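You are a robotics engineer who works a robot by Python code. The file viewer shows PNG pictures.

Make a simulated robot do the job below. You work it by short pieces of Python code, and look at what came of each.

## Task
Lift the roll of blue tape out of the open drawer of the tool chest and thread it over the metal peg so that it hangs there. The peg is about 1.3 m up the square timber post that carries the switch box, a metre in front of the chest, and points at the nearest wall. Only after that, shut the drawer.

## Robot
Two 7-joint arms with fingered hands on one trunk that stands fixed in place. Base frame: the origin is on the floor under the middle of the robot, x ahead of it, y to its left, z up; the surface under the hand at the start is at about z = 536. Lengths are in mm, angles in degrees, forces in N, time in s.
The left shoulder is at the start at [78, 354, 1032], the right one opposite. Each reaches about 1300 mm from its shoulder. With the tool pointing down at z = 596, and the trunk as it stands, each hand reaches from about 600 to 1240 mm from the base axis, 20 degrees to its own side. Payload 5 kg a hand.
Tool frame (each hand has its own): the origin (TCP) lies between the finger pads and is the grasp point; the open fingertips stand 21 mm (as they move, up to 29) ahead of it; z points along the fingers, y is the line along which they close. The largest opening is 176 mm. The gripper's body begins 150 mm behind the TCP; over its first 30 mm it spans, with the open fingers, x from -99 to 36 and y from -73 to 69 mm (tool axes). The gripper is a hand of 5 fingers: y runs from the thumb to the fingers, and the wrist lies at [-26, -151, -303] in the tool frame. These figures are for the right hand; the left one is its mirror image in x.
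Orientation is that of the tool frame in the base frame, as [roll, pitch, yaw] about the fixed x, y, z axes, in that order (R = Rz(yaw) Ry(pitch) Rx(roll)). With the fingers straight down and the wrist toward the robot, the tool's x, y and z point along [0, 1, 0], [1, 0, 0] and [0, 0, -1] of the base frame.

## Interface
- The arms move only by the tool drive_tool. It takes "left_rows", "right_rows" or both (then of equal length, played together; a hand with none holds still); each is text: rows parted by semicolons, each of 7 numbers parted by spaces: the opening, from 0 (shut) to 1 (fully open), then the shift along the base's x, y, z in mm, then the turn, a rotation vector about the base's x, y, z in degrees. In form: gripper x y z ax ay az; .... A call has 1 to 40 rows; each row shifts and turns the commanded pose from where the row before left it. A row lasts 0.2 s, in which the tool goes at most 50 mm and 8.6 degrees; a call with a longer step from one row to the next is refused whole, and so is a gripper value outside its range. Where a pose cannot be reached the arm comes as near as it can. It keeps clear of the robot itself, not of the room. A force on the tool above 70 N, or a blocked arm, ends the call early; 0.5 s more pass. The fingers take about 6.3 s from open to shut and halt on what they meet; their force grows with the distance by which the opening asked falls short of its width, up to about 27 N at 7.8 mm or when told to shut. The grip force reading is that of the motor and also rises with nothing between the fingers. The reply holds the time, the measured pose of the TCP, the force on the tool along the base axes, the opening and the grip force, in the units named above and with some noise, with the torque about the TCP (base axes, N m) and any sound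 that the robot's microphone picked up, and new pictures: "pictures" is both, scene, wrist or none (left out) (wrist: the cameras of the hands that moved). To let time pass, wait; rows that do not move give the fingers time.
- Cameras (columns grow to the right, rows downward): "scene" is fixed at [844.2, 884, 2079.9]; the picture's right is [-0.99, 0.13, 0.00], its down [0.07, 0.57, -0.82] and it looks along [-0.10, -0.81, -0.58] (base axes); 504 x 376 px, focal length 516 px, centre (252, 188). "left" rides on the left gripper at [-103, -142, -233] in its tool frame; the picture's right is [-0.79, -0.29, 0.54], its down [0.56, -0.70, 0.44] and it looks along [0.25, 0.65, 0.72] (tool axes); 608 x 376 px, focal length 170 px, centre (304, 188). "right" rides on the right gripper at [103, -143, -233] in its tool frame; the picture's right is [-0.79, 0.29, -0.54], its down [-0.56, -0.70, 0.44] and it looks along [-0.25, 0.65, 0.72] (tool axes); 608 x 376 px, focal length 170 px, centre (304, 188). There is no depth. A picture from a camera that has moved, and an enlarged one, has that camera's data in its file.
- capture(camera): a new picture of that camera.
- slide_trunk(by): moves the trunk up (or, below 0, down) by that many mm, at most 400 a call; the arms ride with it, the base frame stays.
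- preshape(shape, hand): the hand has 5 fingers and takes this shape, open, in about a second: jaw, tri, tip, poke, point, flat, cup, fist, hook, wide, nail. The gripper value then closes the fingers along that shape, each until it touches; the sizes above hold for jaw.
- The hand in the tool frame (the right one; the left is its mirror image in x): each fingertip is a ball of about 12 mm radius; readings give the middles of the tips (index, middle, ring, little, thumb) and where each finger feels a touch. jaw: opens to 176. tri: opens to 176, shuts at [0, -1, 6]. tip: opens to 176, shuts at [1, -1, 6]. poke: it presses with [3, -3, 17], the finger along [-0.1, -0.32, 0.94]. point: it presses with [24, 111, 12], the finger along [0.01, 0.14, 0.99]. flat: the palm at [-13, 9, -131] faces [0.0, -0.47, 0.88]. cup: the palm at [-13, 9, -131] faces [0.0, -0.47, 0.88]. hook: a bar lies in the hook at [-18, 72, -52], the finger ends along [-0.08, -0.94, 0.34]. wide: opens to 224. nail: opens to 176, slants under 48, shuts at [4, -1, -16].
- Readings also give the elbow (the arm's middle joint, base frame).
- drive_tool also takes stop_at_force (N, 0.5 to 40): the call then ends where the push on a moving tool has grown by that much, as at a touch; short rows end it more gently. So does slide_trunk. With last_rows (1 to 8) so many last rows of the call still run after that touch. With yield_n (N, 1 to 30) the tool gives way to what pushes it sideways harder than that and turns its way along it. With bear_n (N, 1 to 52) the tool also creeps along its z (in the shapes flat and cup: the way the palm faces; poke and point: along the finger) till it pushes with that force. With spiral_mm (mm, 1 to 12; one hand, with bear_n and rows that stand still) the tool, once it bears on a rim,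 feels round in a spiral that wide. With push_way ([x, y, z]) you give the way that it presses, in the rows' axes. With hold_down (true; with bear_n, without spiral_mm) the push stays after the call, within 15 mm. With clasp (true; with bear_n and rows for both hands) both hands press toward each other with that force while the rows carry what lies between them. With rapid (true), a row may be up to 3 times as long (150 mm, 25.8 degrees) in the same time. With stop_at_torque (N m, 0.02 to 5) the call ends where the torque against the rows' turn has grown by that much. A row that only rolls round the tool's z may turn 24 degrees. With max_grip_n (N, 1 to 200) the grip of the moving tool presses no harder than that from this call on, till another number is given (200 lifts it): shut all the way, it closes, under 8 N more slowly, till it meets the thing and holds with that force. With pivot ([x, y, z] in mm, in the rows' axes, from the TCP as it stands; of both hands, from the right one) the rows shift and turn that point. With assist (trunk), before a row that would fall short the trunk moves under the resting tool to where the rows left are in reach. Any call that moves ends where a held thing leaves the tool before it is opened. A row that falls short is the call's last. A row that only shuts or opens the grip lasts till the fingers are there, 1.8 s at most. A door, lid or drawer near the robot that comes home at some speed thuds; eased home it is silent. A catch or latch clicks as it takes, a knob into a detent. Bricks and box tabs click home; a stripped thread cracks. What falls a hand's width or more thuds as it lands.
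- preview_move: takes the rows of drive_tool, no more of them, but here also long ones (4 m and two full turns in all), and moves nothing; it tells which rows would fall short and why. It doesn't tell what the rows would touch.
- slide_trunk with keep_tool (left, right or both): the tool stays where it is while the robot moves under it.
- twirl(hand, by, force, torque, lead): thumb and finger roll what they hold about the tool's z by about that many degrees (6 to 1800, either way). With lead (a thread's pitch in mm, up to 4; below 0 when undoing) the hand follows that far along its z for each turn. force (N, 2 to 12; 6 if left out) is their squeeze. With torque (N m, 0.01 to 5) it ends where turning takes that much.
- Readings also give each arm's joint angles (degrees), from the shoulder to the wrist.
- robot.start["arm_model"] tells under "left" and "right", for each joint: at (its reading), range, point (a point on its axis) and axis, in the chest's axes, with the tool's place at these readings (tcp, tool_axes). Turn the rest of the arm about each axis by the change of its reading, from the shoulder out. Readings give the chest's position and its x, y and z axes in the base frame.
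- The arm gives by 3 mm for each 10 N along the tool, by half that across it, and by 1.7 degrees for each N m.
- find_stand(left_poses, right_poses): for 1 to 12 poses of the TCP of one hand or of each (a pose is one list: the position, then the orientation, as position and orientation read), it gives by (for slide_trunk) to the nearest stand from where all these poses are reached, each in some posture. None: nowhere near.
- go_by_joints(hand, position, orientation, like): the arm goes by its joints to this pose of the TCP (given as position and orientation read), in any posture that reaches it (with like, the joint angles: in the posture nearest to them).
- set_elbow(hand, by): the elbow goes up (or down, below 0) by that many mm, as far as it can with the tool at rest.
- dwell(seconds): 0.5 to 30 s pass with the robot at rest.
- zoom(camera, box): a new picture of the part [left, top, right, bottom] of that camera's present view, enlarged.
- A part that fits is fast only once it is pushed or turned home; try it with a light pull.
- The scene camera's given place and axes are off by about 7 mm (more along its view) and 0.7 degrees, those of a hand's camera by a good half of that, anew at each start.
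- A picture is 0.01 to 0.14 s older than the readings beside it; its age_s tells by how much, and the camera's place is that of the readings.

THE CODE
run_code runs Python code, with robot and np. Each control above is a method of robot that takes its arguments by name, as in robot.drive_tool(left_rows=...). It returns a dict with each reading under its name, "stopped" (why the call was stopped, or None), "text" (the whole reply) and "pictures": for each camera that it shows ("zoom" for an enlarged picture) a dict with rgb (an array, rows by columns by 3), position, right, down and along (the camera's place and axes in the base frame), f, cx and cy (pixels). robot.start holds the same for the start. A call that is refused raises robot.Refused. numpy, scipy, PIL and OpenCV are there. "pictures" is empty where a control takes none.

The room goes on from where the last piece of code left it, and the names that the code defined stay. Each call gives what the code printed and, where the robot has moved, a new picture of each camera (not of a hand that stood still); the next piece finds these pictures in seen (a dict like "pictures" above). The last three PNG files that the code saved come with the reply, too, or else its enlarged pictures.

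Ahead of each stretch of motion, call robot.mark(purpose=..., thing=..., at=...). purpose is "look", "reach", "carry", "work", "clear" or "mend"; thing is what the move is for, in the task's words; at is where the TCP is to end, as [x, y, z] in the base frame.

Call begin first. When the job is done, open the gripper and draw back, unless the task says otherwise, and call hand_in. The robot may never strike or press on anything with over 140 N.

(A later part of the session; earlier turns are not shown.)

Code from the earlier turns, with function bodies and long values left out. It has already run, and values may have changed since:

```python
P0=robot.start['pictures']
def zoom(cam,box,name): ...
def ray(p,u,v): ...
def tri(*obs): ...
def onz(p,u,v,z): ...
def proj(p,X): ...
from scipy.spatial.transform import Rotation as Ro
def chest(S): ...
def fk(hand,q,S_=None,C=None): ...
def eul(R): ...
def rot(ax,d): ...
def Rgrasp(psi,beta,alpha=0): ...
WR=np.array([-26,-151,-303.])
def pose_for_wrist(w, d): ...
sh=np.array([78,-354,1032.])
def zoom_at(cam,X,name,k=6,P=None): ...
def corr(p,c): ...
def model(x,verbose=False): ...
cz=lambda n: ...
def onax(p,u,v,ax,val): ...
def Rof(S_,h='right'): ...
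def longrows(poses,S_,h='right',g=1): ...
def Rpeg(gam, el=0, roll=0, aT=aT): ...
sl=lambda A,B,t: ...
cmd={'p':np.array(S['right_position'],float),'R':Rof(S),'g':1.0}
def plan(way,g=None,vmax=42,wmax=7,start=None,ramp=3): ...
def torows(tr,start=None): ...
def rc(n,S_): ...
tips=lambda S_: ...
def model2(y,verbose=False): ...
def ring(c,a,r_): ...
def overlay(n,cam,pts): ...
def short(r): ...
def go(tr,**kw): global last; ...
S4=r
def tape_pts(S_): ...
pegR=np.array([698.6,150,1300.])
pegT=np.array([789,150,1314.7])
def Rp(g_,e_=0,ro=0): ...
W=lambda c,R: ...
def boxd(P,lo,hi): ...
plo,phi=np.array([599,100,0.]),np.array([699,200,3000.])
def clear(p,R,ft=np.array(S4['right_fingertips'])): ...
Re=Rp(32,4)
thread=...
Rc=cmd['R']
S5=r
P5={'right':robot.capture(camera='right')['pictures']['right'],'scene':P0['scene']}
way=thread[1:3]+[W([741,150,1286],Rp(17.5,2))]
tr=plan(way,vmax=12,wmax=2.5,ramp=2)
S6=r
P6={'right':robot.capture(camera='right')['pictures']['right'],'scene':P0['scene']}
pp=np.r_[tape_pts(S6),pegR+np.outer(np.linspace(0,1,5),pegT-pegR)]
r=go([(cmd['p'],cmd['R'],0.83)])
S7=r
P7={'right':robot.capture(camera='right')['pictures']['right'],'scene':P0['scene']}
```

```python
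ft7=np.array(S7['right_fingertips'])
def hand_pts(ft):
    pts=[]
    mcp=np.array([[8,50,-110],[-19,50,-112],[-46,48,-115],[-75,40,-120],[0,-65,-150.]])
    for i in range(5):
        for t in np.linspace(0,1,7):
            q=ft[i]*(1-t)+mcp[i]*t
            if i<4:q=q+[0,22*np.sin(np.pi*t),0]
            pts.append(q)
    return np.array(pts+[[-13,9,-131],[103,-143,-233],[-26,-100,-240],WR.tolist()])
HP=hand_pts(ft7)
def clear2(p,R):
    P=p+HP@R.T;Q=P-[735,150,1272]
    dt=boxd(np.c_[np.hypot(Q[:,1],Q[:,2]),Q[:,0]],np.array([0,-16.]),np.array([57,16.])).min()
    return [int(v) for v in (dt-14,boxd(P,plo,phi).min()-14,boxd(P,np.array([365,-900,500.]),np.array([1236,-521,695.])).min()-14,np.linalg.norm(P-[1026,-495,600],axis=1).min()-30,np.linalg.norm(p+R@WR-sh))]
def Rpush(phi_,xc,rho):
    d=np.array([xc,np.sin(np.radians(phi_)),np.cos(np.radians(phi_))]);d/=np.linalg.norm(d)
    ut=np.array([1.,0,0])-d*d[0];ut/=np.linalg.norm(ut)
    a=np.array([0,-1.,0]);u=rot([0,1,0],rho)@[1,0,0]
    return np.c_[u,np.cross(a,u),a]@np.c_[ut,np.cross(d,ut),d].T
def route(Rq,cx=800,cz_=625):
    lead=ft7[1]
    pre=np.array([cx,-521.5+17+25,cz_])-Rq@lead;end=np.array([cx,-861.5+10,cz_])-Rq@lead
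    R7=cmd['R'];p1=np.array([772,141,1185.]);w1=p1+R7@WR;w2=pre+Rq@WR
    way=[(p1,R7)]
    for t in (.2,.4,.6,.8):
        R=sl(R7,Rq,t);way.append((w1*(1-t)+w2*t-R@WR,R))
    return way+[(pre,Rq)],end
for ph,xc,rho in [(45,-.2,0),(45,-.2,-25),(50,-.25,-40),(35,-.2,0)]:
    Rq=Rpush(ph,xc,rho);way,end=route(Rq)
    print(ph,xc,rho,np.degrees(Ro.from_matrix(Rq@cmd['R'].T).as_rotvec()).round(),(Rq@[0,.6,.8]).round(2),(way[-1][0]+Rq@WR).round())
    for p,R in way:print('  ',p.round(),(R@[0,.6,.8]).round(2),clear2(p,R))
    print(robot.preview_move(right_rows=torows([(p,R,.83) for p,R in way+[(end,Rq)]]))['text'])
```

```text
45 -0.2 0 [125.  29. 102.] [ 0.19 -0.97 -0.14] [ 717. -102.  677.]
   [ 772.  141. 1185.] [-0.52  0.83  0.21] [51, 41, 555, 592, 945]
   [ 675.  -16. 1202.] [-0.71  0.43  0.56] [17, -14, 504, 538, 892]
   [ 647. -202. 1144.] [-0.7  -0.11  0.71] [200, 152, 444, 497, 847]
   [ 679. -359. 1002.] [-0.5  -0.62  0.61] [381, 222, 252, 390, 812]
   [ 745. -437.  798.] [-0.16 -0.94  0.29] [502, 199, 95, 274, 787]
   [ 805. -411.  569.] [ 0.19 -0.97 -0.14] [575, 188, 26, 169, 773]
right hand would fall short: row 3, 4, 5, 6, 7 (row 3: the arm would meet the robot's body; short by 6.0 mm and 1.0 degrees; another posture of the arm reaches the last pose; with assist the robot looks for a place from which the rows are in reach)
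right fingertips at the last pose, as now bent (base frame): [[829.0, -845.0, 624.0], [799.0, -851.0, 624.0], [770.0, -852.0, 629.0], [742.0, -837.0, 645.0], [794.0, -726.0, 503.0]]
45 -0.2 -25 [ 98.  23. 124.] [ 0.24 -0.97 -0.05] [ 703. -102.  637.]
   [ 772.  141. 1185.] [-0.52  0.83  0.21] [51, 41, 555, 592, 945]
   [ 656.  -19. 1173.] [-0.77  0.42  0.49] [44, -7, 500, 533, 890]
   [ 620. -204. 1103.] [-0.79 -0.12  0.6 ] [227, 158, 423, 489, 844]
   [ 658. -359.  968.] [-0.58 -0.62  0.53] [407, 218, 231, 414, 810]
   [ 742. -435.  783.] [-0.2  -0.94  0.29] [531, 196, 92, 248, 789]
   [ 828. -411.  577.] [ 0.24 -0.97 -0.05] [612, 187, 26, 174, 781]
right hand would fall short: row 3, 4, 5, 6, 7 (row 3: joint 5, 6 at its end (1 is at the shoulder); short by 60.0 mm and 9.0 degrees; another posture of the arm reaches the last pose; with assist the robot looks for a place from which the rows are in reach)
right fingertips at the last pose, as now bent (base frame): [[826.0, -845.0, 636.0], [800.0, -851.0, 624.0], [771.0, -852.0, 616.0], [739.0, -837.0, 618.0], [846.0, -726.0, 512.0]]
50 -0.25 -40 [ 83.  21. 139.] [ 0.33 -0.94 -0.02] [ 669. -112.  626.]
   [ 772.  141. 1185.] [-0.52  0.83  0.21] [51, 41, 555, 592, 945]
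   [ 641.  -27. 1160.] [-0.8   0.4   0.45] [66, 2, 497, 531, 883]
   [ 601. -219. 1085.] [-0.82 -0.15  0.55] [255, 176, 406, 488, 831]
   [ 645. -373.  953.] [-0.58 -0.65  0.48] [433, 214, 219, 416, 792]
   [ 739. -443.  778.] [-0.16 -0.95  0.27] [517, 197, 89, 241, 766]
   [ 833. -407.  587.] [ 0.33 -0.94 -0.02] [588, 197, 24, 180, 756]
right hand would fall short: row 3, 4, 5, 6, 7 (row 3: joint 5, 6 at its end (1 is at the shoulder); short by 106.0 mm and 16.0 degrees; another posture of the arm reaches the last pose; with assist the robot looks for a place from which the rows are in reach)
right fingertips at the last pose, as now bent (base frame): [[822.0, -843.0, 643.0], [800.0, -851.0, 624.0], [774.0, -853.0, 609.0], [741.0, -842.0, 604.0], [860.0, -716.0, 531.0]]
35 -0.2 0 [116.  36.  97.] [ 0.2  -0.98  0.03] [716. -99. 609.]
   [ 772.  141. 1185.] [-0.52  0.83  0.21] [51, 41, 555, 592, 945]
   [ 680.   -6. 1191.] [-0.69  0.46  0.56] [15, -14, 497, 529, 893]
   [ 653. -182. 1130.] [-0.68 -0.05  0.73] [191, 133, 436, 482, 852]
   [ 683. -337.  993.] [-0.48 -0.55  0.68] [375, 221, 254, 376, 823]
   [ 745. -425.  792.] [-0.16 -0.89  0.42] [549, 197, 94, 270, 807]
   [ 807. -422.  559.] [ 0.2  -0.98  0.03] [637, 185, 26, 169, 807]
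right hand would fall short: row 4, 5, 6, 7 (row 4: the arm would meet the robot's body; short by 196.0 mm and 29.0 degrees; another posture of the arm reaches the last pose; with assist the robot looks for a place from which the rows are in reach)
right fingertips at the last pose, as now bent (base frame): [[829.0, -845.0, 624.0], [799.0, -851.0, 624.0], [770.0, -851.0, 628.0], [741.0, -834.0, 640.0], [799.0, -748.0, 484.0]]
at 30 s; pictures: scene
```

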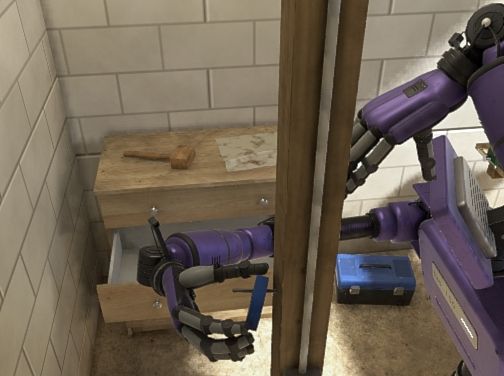

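```python
def route(Rq,cx=800,cz_=635):
    lead=ft7[1]
    pre=np.array([cx,-521.5+17+22,cz_])-Rq@lead;end=np.array([cx,-861.5+10,cz_])-Rq@lead
    R7=cmd['R'];p1=np.array([770,141,1185.])
    Rm=sl(Rc,Re,.38)
    way=[(p1,R7)]
    for w,R in (([890,-105,1085],sl(R7,Rm,.45)),([775,-135,975],Rm),([720,-135,840],sl(Rm,Rq,.55))):
        way.append((np.array(w)-R@WR,R))
    return way+[(pre,Rq)],end
for ph,xc,rho in [(45,-.2,0),(50,-.2,10)]:
    Rq=Rpush(ph,xc,rho);way,end=route(Rq)
    print(ph,xc,rho,(Rq@[0,.6,.8]).round(2),(way[-1][0]+Rq@WR).round())
    tr=plan(way,vmax=40,wmax=7,ramp=4);print(len(tr))
    for p,R,g in tr[:7]+tr[7::3]+tr[-1:]:print('  ',p.round(),(R@[0,.6,.8]).round(2),clear2(p,R))
    print(robot.preview_move(right_rows=torows(tr[:39]+[(end,Rq,.83)]))['text'])
```

```text
45 -0.2 0 [ 0.19 -0.97 -0.14] [ 717. -105.  687.]
38
   [ 753.  142. 1270.] [-0.52  0.83  0.21] [16, 29, 617, 661, 935]
   [ 756.  142. 1253.] [-0.52  0.83  0.22] [18, 31, 604, 647, 936]
   [ 761.  141. 1227.] [-0.52  0.82  0.22] [27, 34, 585, 625, 939]
   [ 768.  141. 1193.] [-0.52  0.83  0.22] [45, 39, 561, 598, 942]
   [ 779.  147. 1156.] [-0.49  0.86  0.18] [66, 39, 538, 574, 940]
   [ 791.  165. 1126.] [-0.41  0.9   0.11] [75, 35, 530, 566, 930]
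   [ 801.  183. 1104.] [-0.34  0.94  0.02] [83, 38, 531, 569, 916]
   [ 809.  200. 1086.] [-0.26  0.97 -0.06] [93, 41, 537, 577, 901]
   [ 834.  225. 1025.] [-0.    0.95 -0.3 ] [145, 52, 556, 608, 847]
   [867. 198. 929.] [ 0.23  0.83 -0.51] [158, 77, 538, 603, 795]
   [897. 141. 830.] [ 0.39  0.66 -0.64] [200, 106, 497, 515, 764]
   [913.  68. 740.] [ 0.5   0.44 -0.75] [252, 125, 431, 424, 733]
   [911. -25. 668.] [ 0.57  0.15 -0.81] [307, 148, 344, 328, 703]
   [ 908. -127.  610.] [ 0.58 -0.13 -0.8 ] [375, 185, 248, 239, 690]
   [ 901. -235.  577.] [ 0.54 -0.46 -0.71] [443, 209, 155, 166, 700]
   [ 879. -318.  576.] [ 0.43 -0.74 -0.52] [472, 201, 93, 118, 725]
   [ 831. -386.  578.] [ 0.28 -0.92 -0.27] [531, 189, 40, 142, 752]
   [ 805. -414.  579.] [ 0.19 -0.97 -0.14] [567, 191, 23, 170, 767]
   [ 805. -414.  579.] [ 0.19 -0.97 -0.14] [567, 191, 23, 170, 767]
every row is in reach
right fingertips at the last pose, as now bent (base frame): [[829.0, -845.0, 634.0], [800.0, -851.0, 634.0], [770.0, -851.0, 639.0], [742.0, -837.0, 655.0], [794.0, -726.0, 513.0]]
50 -0.2 10 [ 0.15 -0.95 -0.26] [ 734. -111.  733.]
38
   [ 753.  142. 1270.] [-0.52  0.83  0.21] [16, 29, 617, 662, 935]
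   [ 756.  142. 1253.] [-0.52  0.83  0.22] [18, 31, 604, 647, 936]
   [ 761.  141. 1228.] [-0.52  0.82  0.22] [27, 34, 585, 626, 939]
   [ 768.  141. 1194.] [-0.52  0.83  0.22] [45, 39, 562, 599, 942]
   [ 779.  146. 1157.] [-0.49  0.85  0.18] [65, 40, 539, 574, 940]
   [ 790.  164. 1127.] [-0.42  0.9   0.11] [75, 36, 530, 566, 931]
   [ 800.  183. 1105.] [-0.34  0.94  0.03] [83, 38, 532, 569, 917]
   [ 809.  199. 1086.] [-0.26  0.96 -0.06] [93, 41, 537, 577, 902]
   [ 834.  225. 1026.] [-0.01  0.95 -0.3 ] [143, 52, 556, 607, 848]
   [866. 199. 933.] [ 0.24  0.83 -0.51] [155, 76, 540, 605, 795]
   [897. 142. 835.] [ 0.39  0.66 -0.64] [196, 106, 500, 518, 761]
   [913.  71. 744.] [ 0.5   0.45 -0.74] [250, 125, 435, 428, 734]
   [907. -14. 665.] [ 0.54  0.19 -0.82] [307, 141, 353, 337, 709]
   [ 895. -110.  598.] [ 0.54 -0.08 -0.84] [378, 181, 265, 256, 697]
   [ 876. -215.  556.] [ 0.48 -0.4  -0.78] [442, 199, 172, 192, 701]
   [ 850. -303.  555.] [ 0.37 -0.69 -0.62] [463, 204, 104, 146, 721]
   [ 814. -378.  570.] [ 0.22 -0.9  -0.38] [505, 195, 45, 150, 748]
   [ 796. -410.  585.] [ 0.15 -0.95 -0.26] [527, 199, 22, 170, 760]
   [ 796. -410.  585.] [ 0.15 -0.95 -0.26] [527, 199, 22, 170, 760]
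every row is in reach
right fingertips at the last pose, as now bent (base frame): [[829.0, -845.0, 629.0], [800.0, -851.0, 634.0], [772.0, -852.0, 645.0], [747.0, -839.0, 667.0], [773.0, -716.0, 528.0]]
at 30 s; pictures: scene
```

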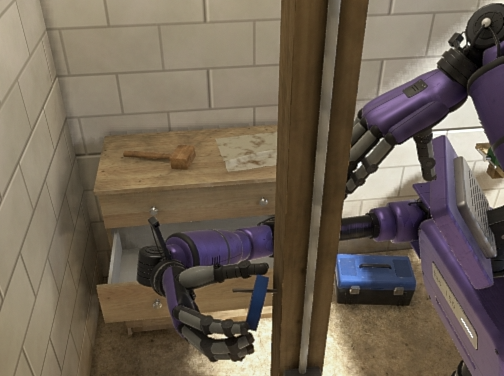

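```python
Rq=Rpush(48,-.2,5)
pre=np.array([800,-521.5+17+22,632])-Rq@ft7[1];end=np.array([800,-861.5+10,632])-Rq@ft7[1]
R7=cmd['R'];Rm=sl(Rc,Re,.40)
way=[(np.array([770,140,1185.]),R7),([850,55,1025],sl(R7,Rm,.45)),([905,-95,825],Rm),([885,-270,660],sl(Rm,Rq,.52)),(pre,Rq)]
tr=plan(way,vmax=40,wmax=7.2,ramp=4);print(len(tr))
for p,R,g in tr[:7]+tr[7::3]+tr[-1:]:print('  ',p.round(),(p+R@WR).round(),(R@[0,.6,.8]).round(2),clear2(p,R))
print(robot.preview_move(right_rows=torows(tr[:39]+[(end,Rq,.83)]))['text'])
```

```text
34
   [ 753.  143. 1270.] [ 968.  -97. 1164.] [-0.52  0.83  0.21] [16, 28, 617, 662, 935]
   [ 756.  143. 1253.] [ 971.  -97. 1146.] [-0.52  0.83  0.22] [18, 30, 604, 647, 936]
   [ 760.  142. 1227.] [ 977.  -96. 1119.] [-0.52  0.82  0.22] [26, 33, 586, 626, 939]
   [ 768.  140. 1193.] [ 984.  -98. 1085.] [-0.52  0.83  0.22] [45, 39, 561, 598, 942]
   [ 780.  135. 1156.] [ 987. -116. 1059.] [-0.49  0.85  0.18] [73, 48, 530, 566, 939]
   [ 796.  122. 1124.] [ 982. -152. 1049.] [-0.42  0.9   0.11] [100, 62, 497, 536, 926]
   [ 811.  107. 1099.] [ 972. -188. 1050.] [-0.34  0.94  0.02] [121, 74, 473, 517, 909]
   [ 824.   92. 1078.] [ 959. -219. 1056.] [-0.25  0.97 -0.06] [140, 85, 456, 507, 891]
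   [ 854.   48. 1014.] [ 901. -282. 1077.] [ 0.01  0.95 -0.31] [195, 110, 436, 507, 827]
   [883.  -7. 933.] [ 840. -312. 1076.] [ 0.27  0.81 -0.53] [276, 144, 414, 438, 764]
   [904. -78. 844.] [ 786. -315. 1057.] [ 0.46  0.55 -0.7 ] [321, 189, 315, 336, 709]
   [ 903. -150.  766.] [ 741. -283. 1034.] [ 0.55  0.21 -0.81] [324, 230, 232, 251, 666]
   [ 894. -220.  699.] [ 719. -231.  990.] [ 0.55 -0.16 -0.82] [351, 252, 160, 191, 654]
   [ 881. -286.  649.] [ 717. -173.  924.] [ 0.49 -0.5  -0.71] [403, 238, 107, 146, 672]
   [ 850. -348.  609.] [ 719. -127.  831.] [ 0.36 -0.78 -0.51] [449, 213, 65, 127, 708]
   [ 811. -399.  584.] [ 722. -109.  736.] [ 0.22 -0.94 -0.28] [523, 195, 30, 157, 749]
   [ 800. -412.  580.] [ 724. -108.  711.] [ 0.17 -0.96 -0.21] [546, 195, 22, 170, 762]
every row is in reach
right fingertips at the last pose, as now bent (base frame): [[829.0, -845.0, 629.0], [800.0, -851.0, 631.0], [771.0, -852.0, 639.0], [744.0, -838.0, 658.0], [783.0, -720.0, 518.0]]
at 30 s; pictures: scene
```

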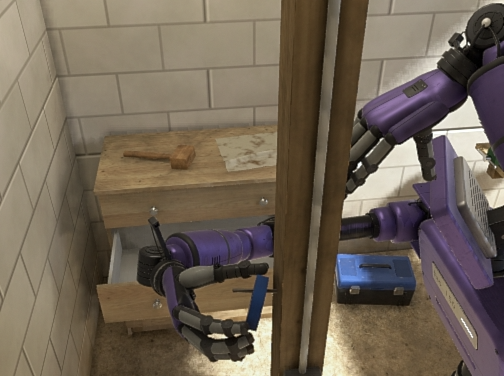

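```python
def sim(tr,S_):
    q=np.array(S_['right_joint angles'],float);T,R,_=fk('right',q,S_)
    dp=np.array(S_['right_position'])-T;dR=R.T@Rof(S_);out=[]
    for p2,R2,g in tr:
        for it in range(6):
            T,R,pts=fk('right',q,S_)
            e=np.r_[(p2-dp-T)/1000,Ro.from_matrix(R2@dR.T@R.T).as_rotvec()]
            J=np.zeros((6,7))
            for j in range(7):
                qq=q.copy();qq[j]+=.05;T2,Rb,_=fk('right',qq,S_);J[:,j]=np.r_[(T2-T)/1000,Ro.from_matrix(Rb@R.T).as_rotvec()]/.05
            q=q+np.linalg.pinv(J)@e*(.5 if it<3 else 1)
        out.append((q.round(),fk('right',q,S_)[2][3].round()))
    return out
st4=dict(p=np.array(S4['right_position']),R=Rof(S4),g=0)
chk=plan([([1068,-480,1000],sl(Rc,Re,.3)),([970,-150,1222],sl(Rc,Re,.68)),([873,45,1305],sl(Rc,Re,.93)),thread[0]],start=st4)
print('check',sim(chk,S4)[-1],S5['right_joint angles'],S5['right_elbow'])
push=plan([(end,Rq)],start=dict(p=pre,R=Rq,g=.83))
for o in sim(tr+push,S7)[::3]:print(o)
```

```text
check (array([101.,   3., -49.,  42., 154., -72.,  33.]), array([ 579., -354., 1039.])) [99.4, 1.9, -41.8, 43.4, 145.7, -73.2, 35.8] [578.8, -346.6, 1023.2]
(array([101.,   0., -55.,  42., 161., -82.,  29.]), array([ 578., -327., 1031.]))
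(array([ 97.,  -0., -56.,  40., 160., -85.,  24.]), array([ 576., -321.,  994.]))
(array([ 94.,  12., -62.,  53., 153., -74.,  28.]), array([ 570., -421.,  966.]))
(array([ 96.,  25., -70.,  69., 143., -59.,  40.]), array([ 543., -533.,  987.]))
(array([103.,  36., -83.,  83., 128., -46.,  58.]), array([ 506., -614., 1037.]))
(array([ 115.,   41., -101.,   94.,  106.,  -37.,   85.]), array([ 473., -653., 1103.]))
(array([ 124.,   40., -115.,  102.,   81.,  -43.,  115.]), array([ 461., -650., 1158.]))
(array([ 127.,   35., -122.,  106.,   68.,  -59.,  131.]), array([ 479., -614., 1182.]))
(array([ 126.,   26., -129.,  104.,   65.,  -76.,  141.]), array([ 513., -545., 1189.]))
(array([ 122.,   16., -135.,   99.,   68.,  -91.,  148.]), array([ 548., -464., 1164.]))
(array([ 115.,    8., -140.,   92.,   73., -106.,  153.]), array([ 571., -398., 1108.]))
(array([ 112.,    5., -143.,   87.,   75., -112.,  155.]), array([ 577., -375., 1074.]))
(array([ 113.,   10., -146.,   91.,   72., -109.,  155.]), array([ 571., -421., 1087.]))
(array([ 116.,   18., -152.,   95.,   66., -103.,  154.]), array([ 553., -495., 1106.]))
(array([ 119.,   26., -159.,   95.,   59.,  -97.,  152.]), array([ 526., -561., 1118.]))
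(array([ 120.,   30., -162.,   93.,   55.,  -92.,  150.]), array([ 509., -594., 1121.]))
at 30 s; pictures: none, as the robot has not moved
```

```python
Rq=Rpush(52,-.22,5)
pre=np.array([800,-521.5+17+22,635])-Rq@ft7[1];end=np.array([800,-861.5+10,635])-Rq@ft7[1]
way=[(np.array([770,140,1185.]),R7),([850,55,1025],sl(R7,Rm,.45)),([905,-95,825],Rm),([885,-270,660],sl(Rm,Rq,.52)),(pre,Rq)]
tr=plan(way,vmax=40,wmax=7.2,ramp=4)
pv=robot.preview_move(right_rows=torows(tr[:39]+[(end,Rq,.83)]))['text'];print(pv)
cl=np.array([clear2(p,R) for p,R,g in tr]);print(cl.min(0))
if pv.startswith('every row') and cl.min()>12:
    robot.mark(purpose='reach',thing='drawer',at=pre.round(1).tolist())
    r=go(tr)
    S8=r;print(tips(r).round())
    zoom_at('scene',[760,140,1290],'s6i',k=3)
    zoom_at('scene',[850,-500,650],'s6j',k=2.5)
```

```text
every row is in reach
right fingertips at the last pose, as now bent (base frame): [[829.0, -844.0, 632.0], [800.0, -851.0, 634.0], [771.0, -853.0, 642.0], [744.0, -841.0, 663.0], [780.0, -712.0, 531.0]]
[ 16  28  21 126 655]
time: 37.5
left_position: [459.9, 26.3, 1473.9]
left_contact_force: [0.1, 1.0, -0.1]
right_position: [797.2, -408.9, 587.7]
right_orientation: [143.0, 4.5, 12.7]
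right_contact_force: [-0.3, 0.7, 0.8]
right_torque: [-0.04, -0.06, 0.02]
right_finger_gap: 148.1
right_grip_force: 0.1
right_shape: jaw
right_fingertips: [[11.4, 85.7, 6.7], [-18.4, 86.0, 7.1], [-48.1, 86.8, 0.0], [-73.0, 82.1, -24.5], [0.9, -86.7, 4.3]]
right_joint angles: [109.4, 12.3, -133.9, 90.5, 66.7, -116.1, 152.9]
right_elbow: [572.6, -432.6, 1058.9]
right joints allow a turn about the tool's z of: [20.0, -310.0]
aim [ 798.3 -408.1  587.6] [143.08, 4.88, 12.45]
[[ 828. -476.  633.]
 [ 799. -483.  635.]
 [ 770. -486.  644.]
 [ 743. -473.  662.]
 [ 779. -345.  532.]]
at 38 s; pictures: scene, right, s6i.png, s6j.png
```

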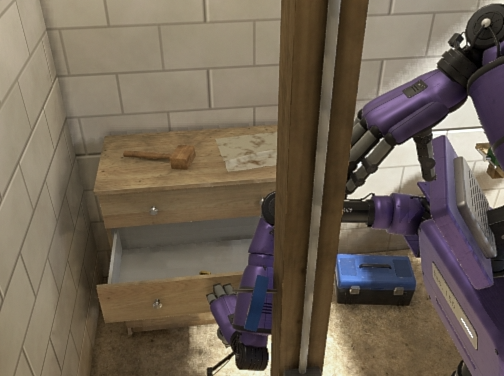

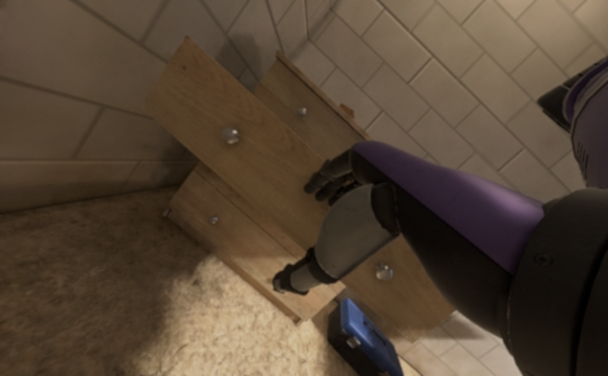

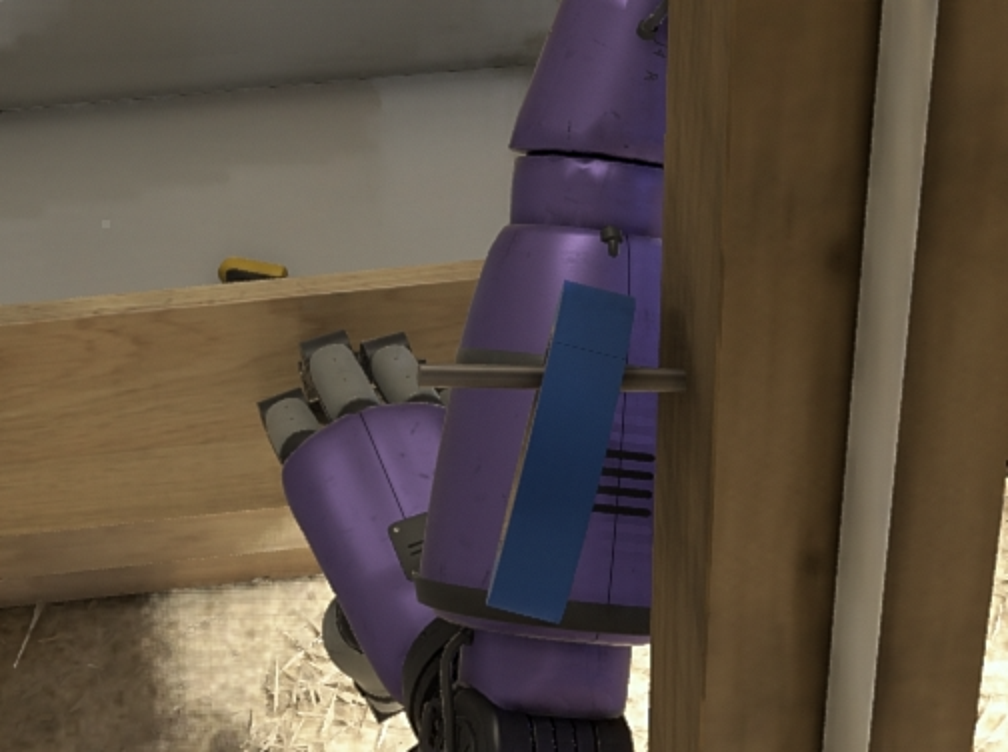

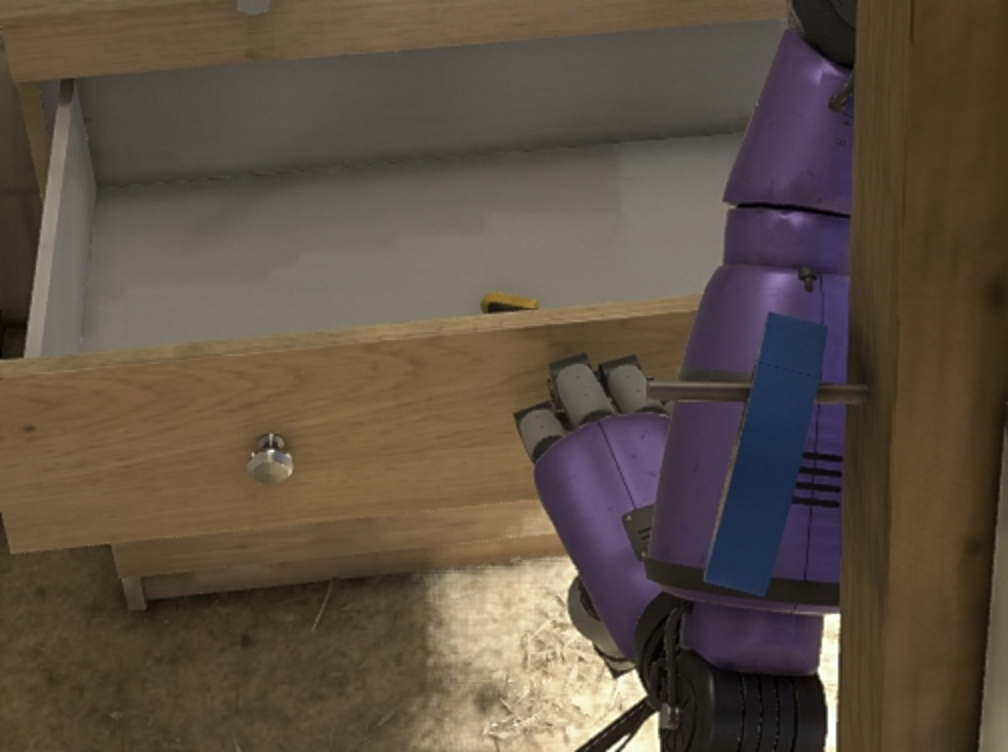

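```python
robot.mark(purpose='work',thing='drawer',at=(pre+[0,-362,0]).round(1).tolist())
tr=plan([(pre+[1,-330,0],Rq)],vmax=15,ramp=6);print(len(tr))
r=go(tr);print(tips(r).round())
```

```text
28
time: 43.6
left_position: [459.9, 26.7, 1473.9]
left_contact_force: [-0.3, 0.9, -0.3]
right_position: [797.7, -733.7, 585.9]
right_orientation: [142.8, 4.7, 12.0]
right_contact_force: [0.4, 13.6, -1.9]
right_torque: [-0.44, -0.07, -0.34]
right_finger_gap: 147.9
right_grip_force: 0.1
right_shape: jaw
right_fingertips: [[11.4, 85.7, 6.7], [-19.0, 84.4, 7.1], [-48.9, 88.1, 0.9], [-73.0, 82.1, -24.5], [0.9, -86.7, 4.3]]
right_touch: [-, -, [-55.6, 92.8, 13.6], -, -]
right_joint angles: [107.6, 45.3, -131.4, 95.8, 37.1, -107.8, 136.0]
right_elbow: [450.5, -691.0, 1032.4]
right joints allow a turn about the tool's z of: [50.0, -280.0]
aim [ 799.3 -738.1  587.6] [143.08, 4.88, 12.45]
[[ 828. -801.  631.]
 [ 798. -807.  633.]
 [ 769. -812.  642.]
 [ 743. -797.  661.]
 [ 780. -669.  530.]]
at 44 s; pictures: scene, right
```

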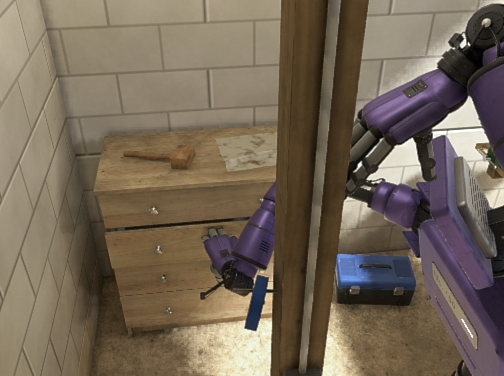

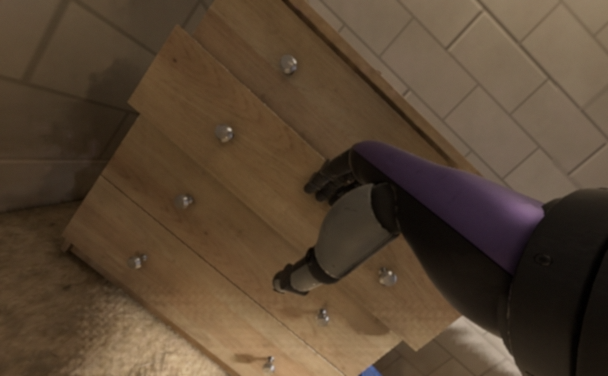

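```python
robot.mark(purpose='work',thing='drawer',at=(cmd['p']+[0,-38,0]).round(1).tolist())
r=go(plan([(cmd['p']+[0,-47,0],Rq)],vmax=4.5,ramp=1),stop_at_force=12);S9=r;print(tips(r).round())
P9={'right':robot.capture(camera='right')['pictures']['right'],'scene':P0['scene']}
zoom_at('right',[1200,-861,600],'r6k',k=3,P=P9)
zoom_at('scene',[1150,-861,600],'s6k',k=4)
zoom_at('left',[1150,-861,600],'l6k',k=4)
```

```text
time: 46.7
left_position: [459.6, 26.4, 1474.3]
left_contact_force: [-0.6, 0.3, -0.9]
right_position: [799.4, -771.7, 585.7]
right_orientation: [141.8, 4.6, 11.2]
right_contact_force: [-0.3, 13.7, -3.7]
right_torque: [-0.26, -0.14, -0.42]
right_finger_gap: 148.1
right_grip_force: 0.1
right_shape: jaw
right_fingertips: [[11.4, 85.7, 6.7], [-19.5, 86.2, 7.7], [-48.3, 88.1, 0.0], [-73.0, 82.1, -24.5], [0.9, -86.7, 4.3]]
right_touch: [-, -, [-54.6, 92.2, 13.8], -, -]
right_joint angles: [105.4, 48.7, -128.4, 93.9, 32.8, -107.0, 132.9]
right_elbow: [430.4, -709.6, 1023.5]
right joints allow a turn about the tool's z of: [50.0, -280.0]
heard: click
stopped in row 12 (right hand): the force on the tool changed by as much as was asked; the commanded pose now lies on the row's line, as far along as the tool got
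aim [ 799.3 -785.1  587.6] [143.08, 4.88, 12.45]
[[ 828. -839.  632.]
 [ 798. -846.  634.]
 [ 770. -848.  644.]
 [ 743. -833.  661.]
 [ 783. -708.  529.]]
at 47 s; pictures: scene, right, r6k.png, s6k.png, l6k.png
```

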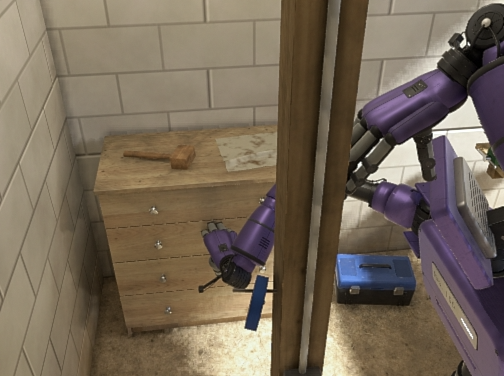

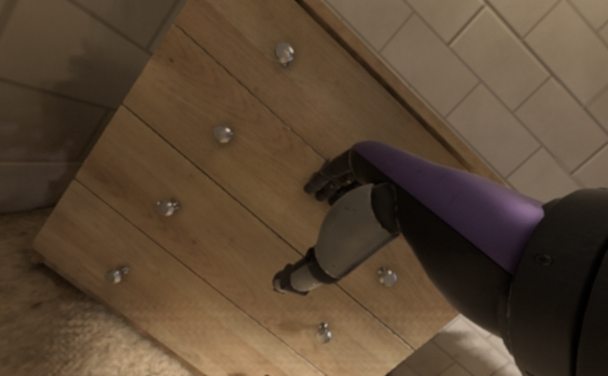

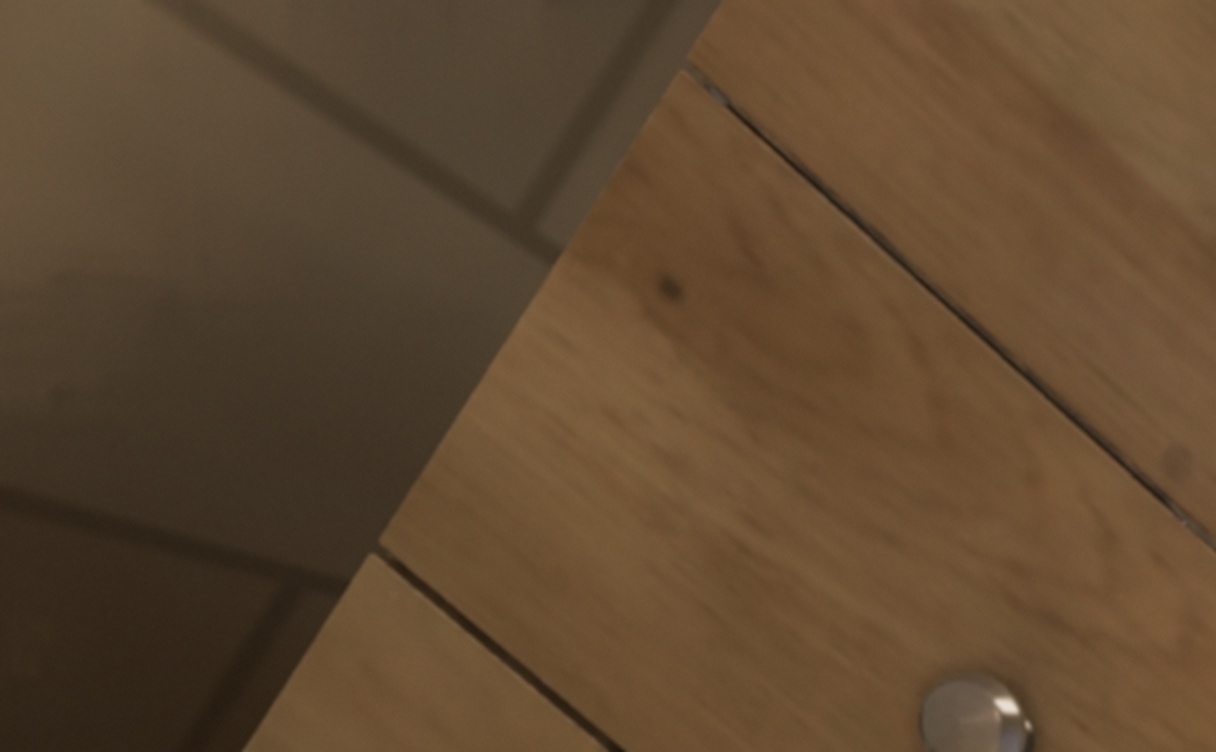

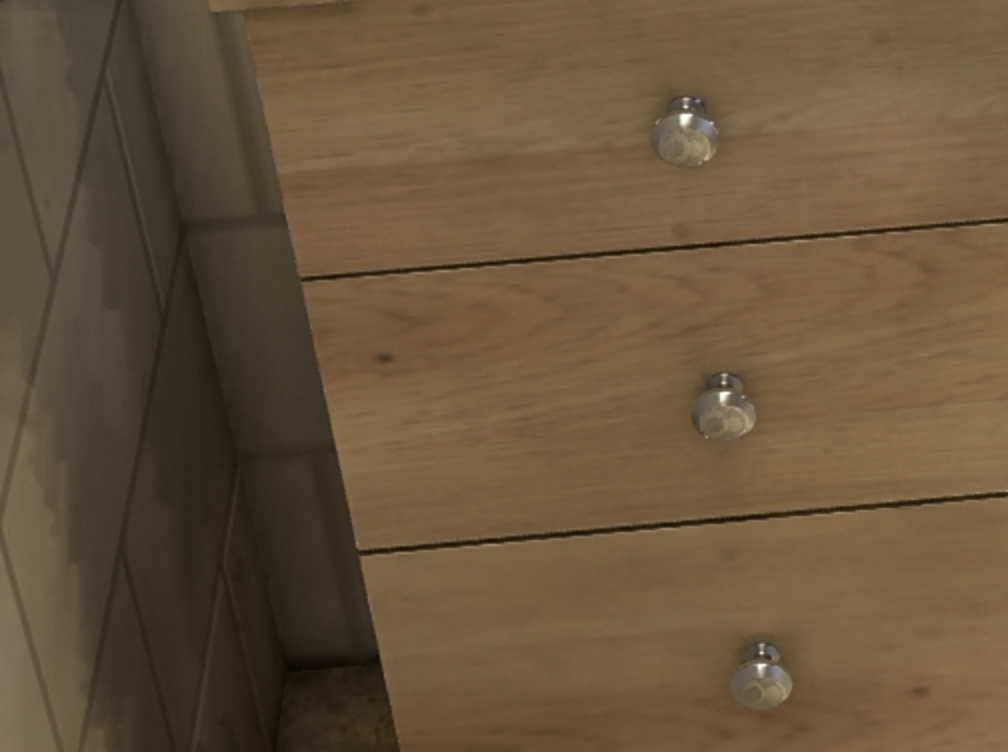

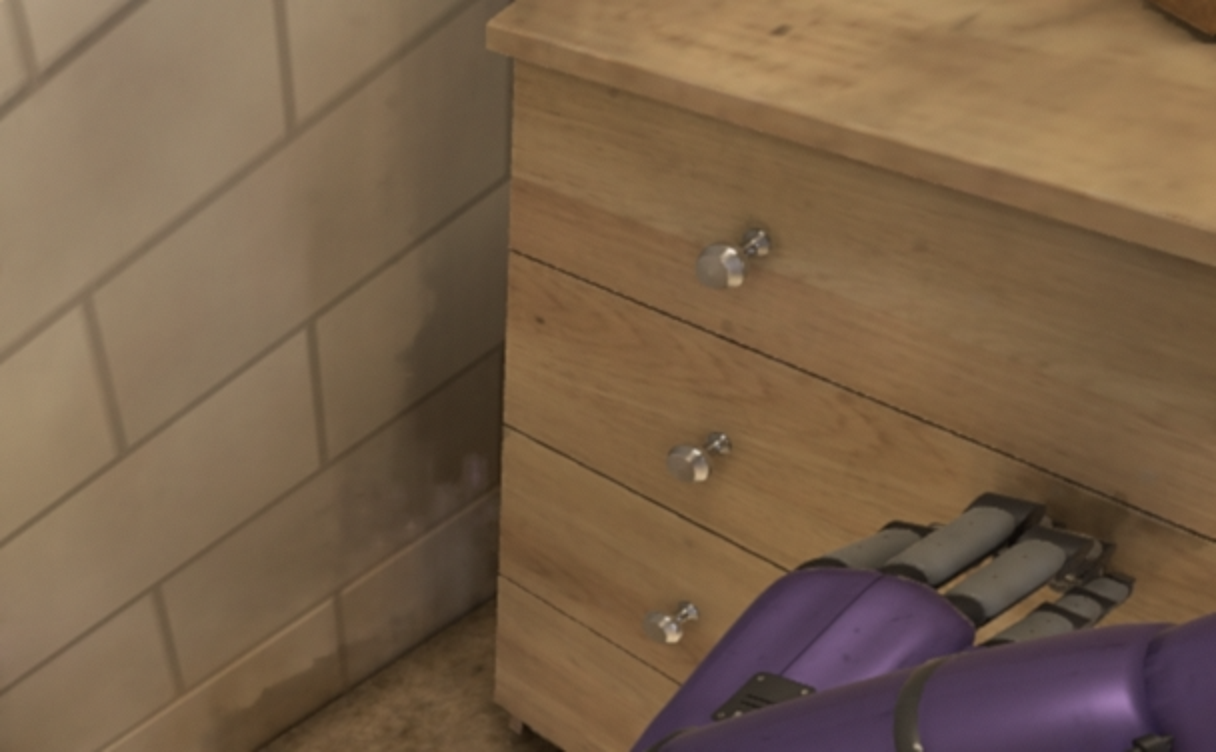

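```python
tgt=cmd['p']+[0,170,50];Rb=rot([1,0,0],12)@cmd['R']
tr=plan([(tgt,Rb)],vmax=30,ramp=3)
tr=[(p,R,0.83 if i<1 else 1.0) for i,(p,R,g) in enumerate(tr)]
print(robot.preview_move(right_rows=torows(tr))['text'])
robot.mark(purpose='clear',thing='drawer',at=tgt.round(1).tolist())
r=go(tr)
zoom_at('scene',[760,140,1290],'s6l',k=3)
zoom_at('scene',[1000,-861,650],'s6m',k=2)
zoom_at('left',[900,-861,650],'l6m',k=1.8)
```

```text
every row is in reach
right fingertips at the last pose, as now bent (base frame): [[829.0, -679.0, 666.0], [800.0, -687.0, 668.0], [771.0, -692.0, 676.0], [744.0, -682.0, 697.0], [780.0, -530.0, 595.0]]
time: 49.6
left_position: [459.8, 26.2, 1474.0]
left_contact_force: [0.3, 0.8, -0.8]
right_position: [798.1, -605.8, 635.5]
right_orientation: [154.8, 2.4, 13.3]
right_contact_force: [0.4, -1.3, 1.1]
right_torque: [0.02, 0.06, -0.02]
right_finger_gap: 169.9
right_grip_force: 0.1
right_shape: jaw
right_fingertips: [[10.6, 98.3, 6.4], [-19.4, 99.3, 6.6], [-47.8, 100.6, 1.3], [-75.1, 98.8, -32.9], [0.2, -101.0, 3.7]]
right_joint angles: [108.5, 45.2, -117.9, 103.3, 45.6, -112.4, 134.4]
right_elbow: [453.0, -684.6, 1047.3]
right joints allow a turn about the tool's z of: [40.0, -290.0]
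aim [ 799.4 -601.7  635.7] [153.58, 2.19, 11.9]
at 50 s; pictures: scene, right, s6l.png, s6m.png, l6m.png
```

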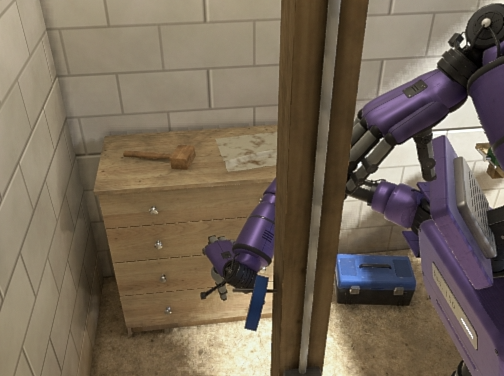

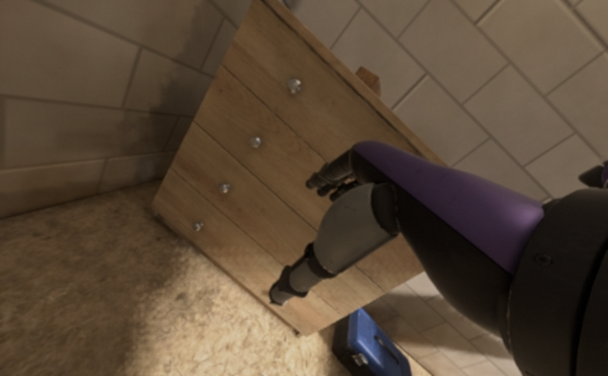

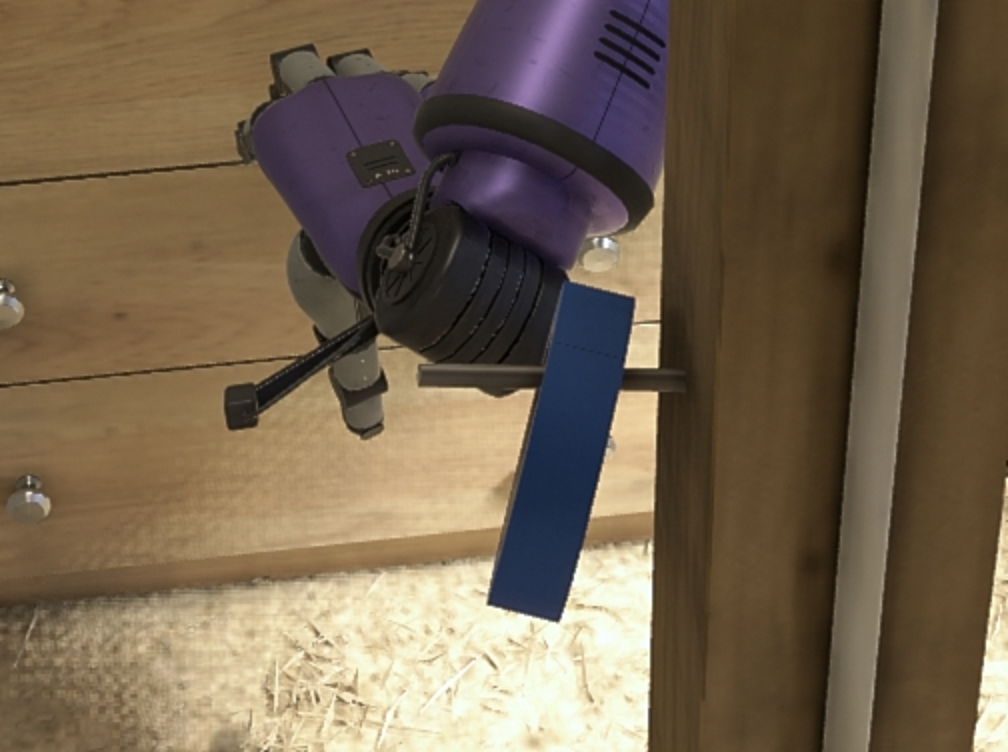

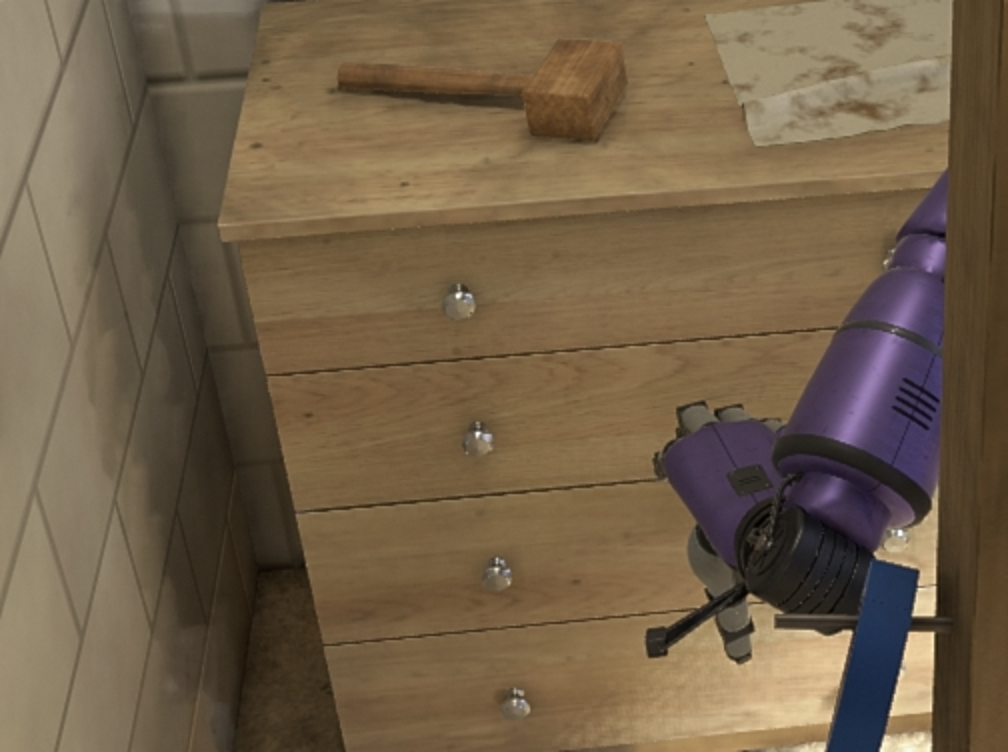

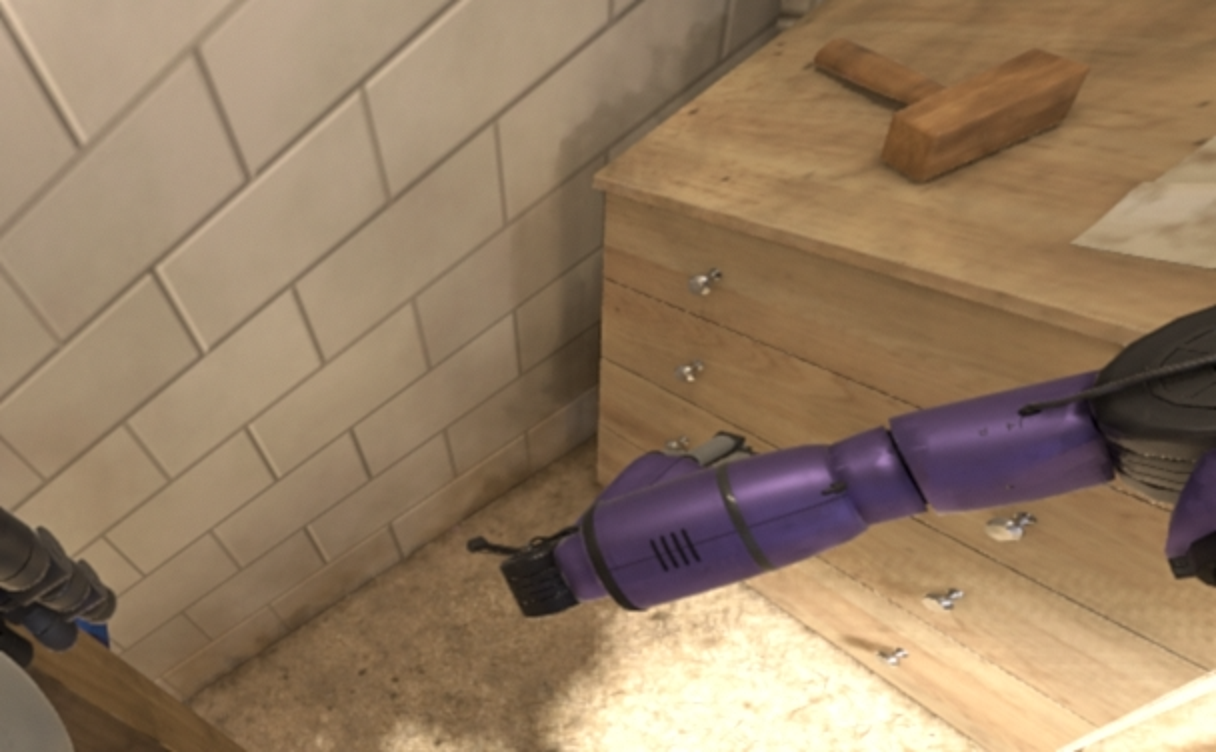

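Request:
hand_in()

```text
Handed in.
```

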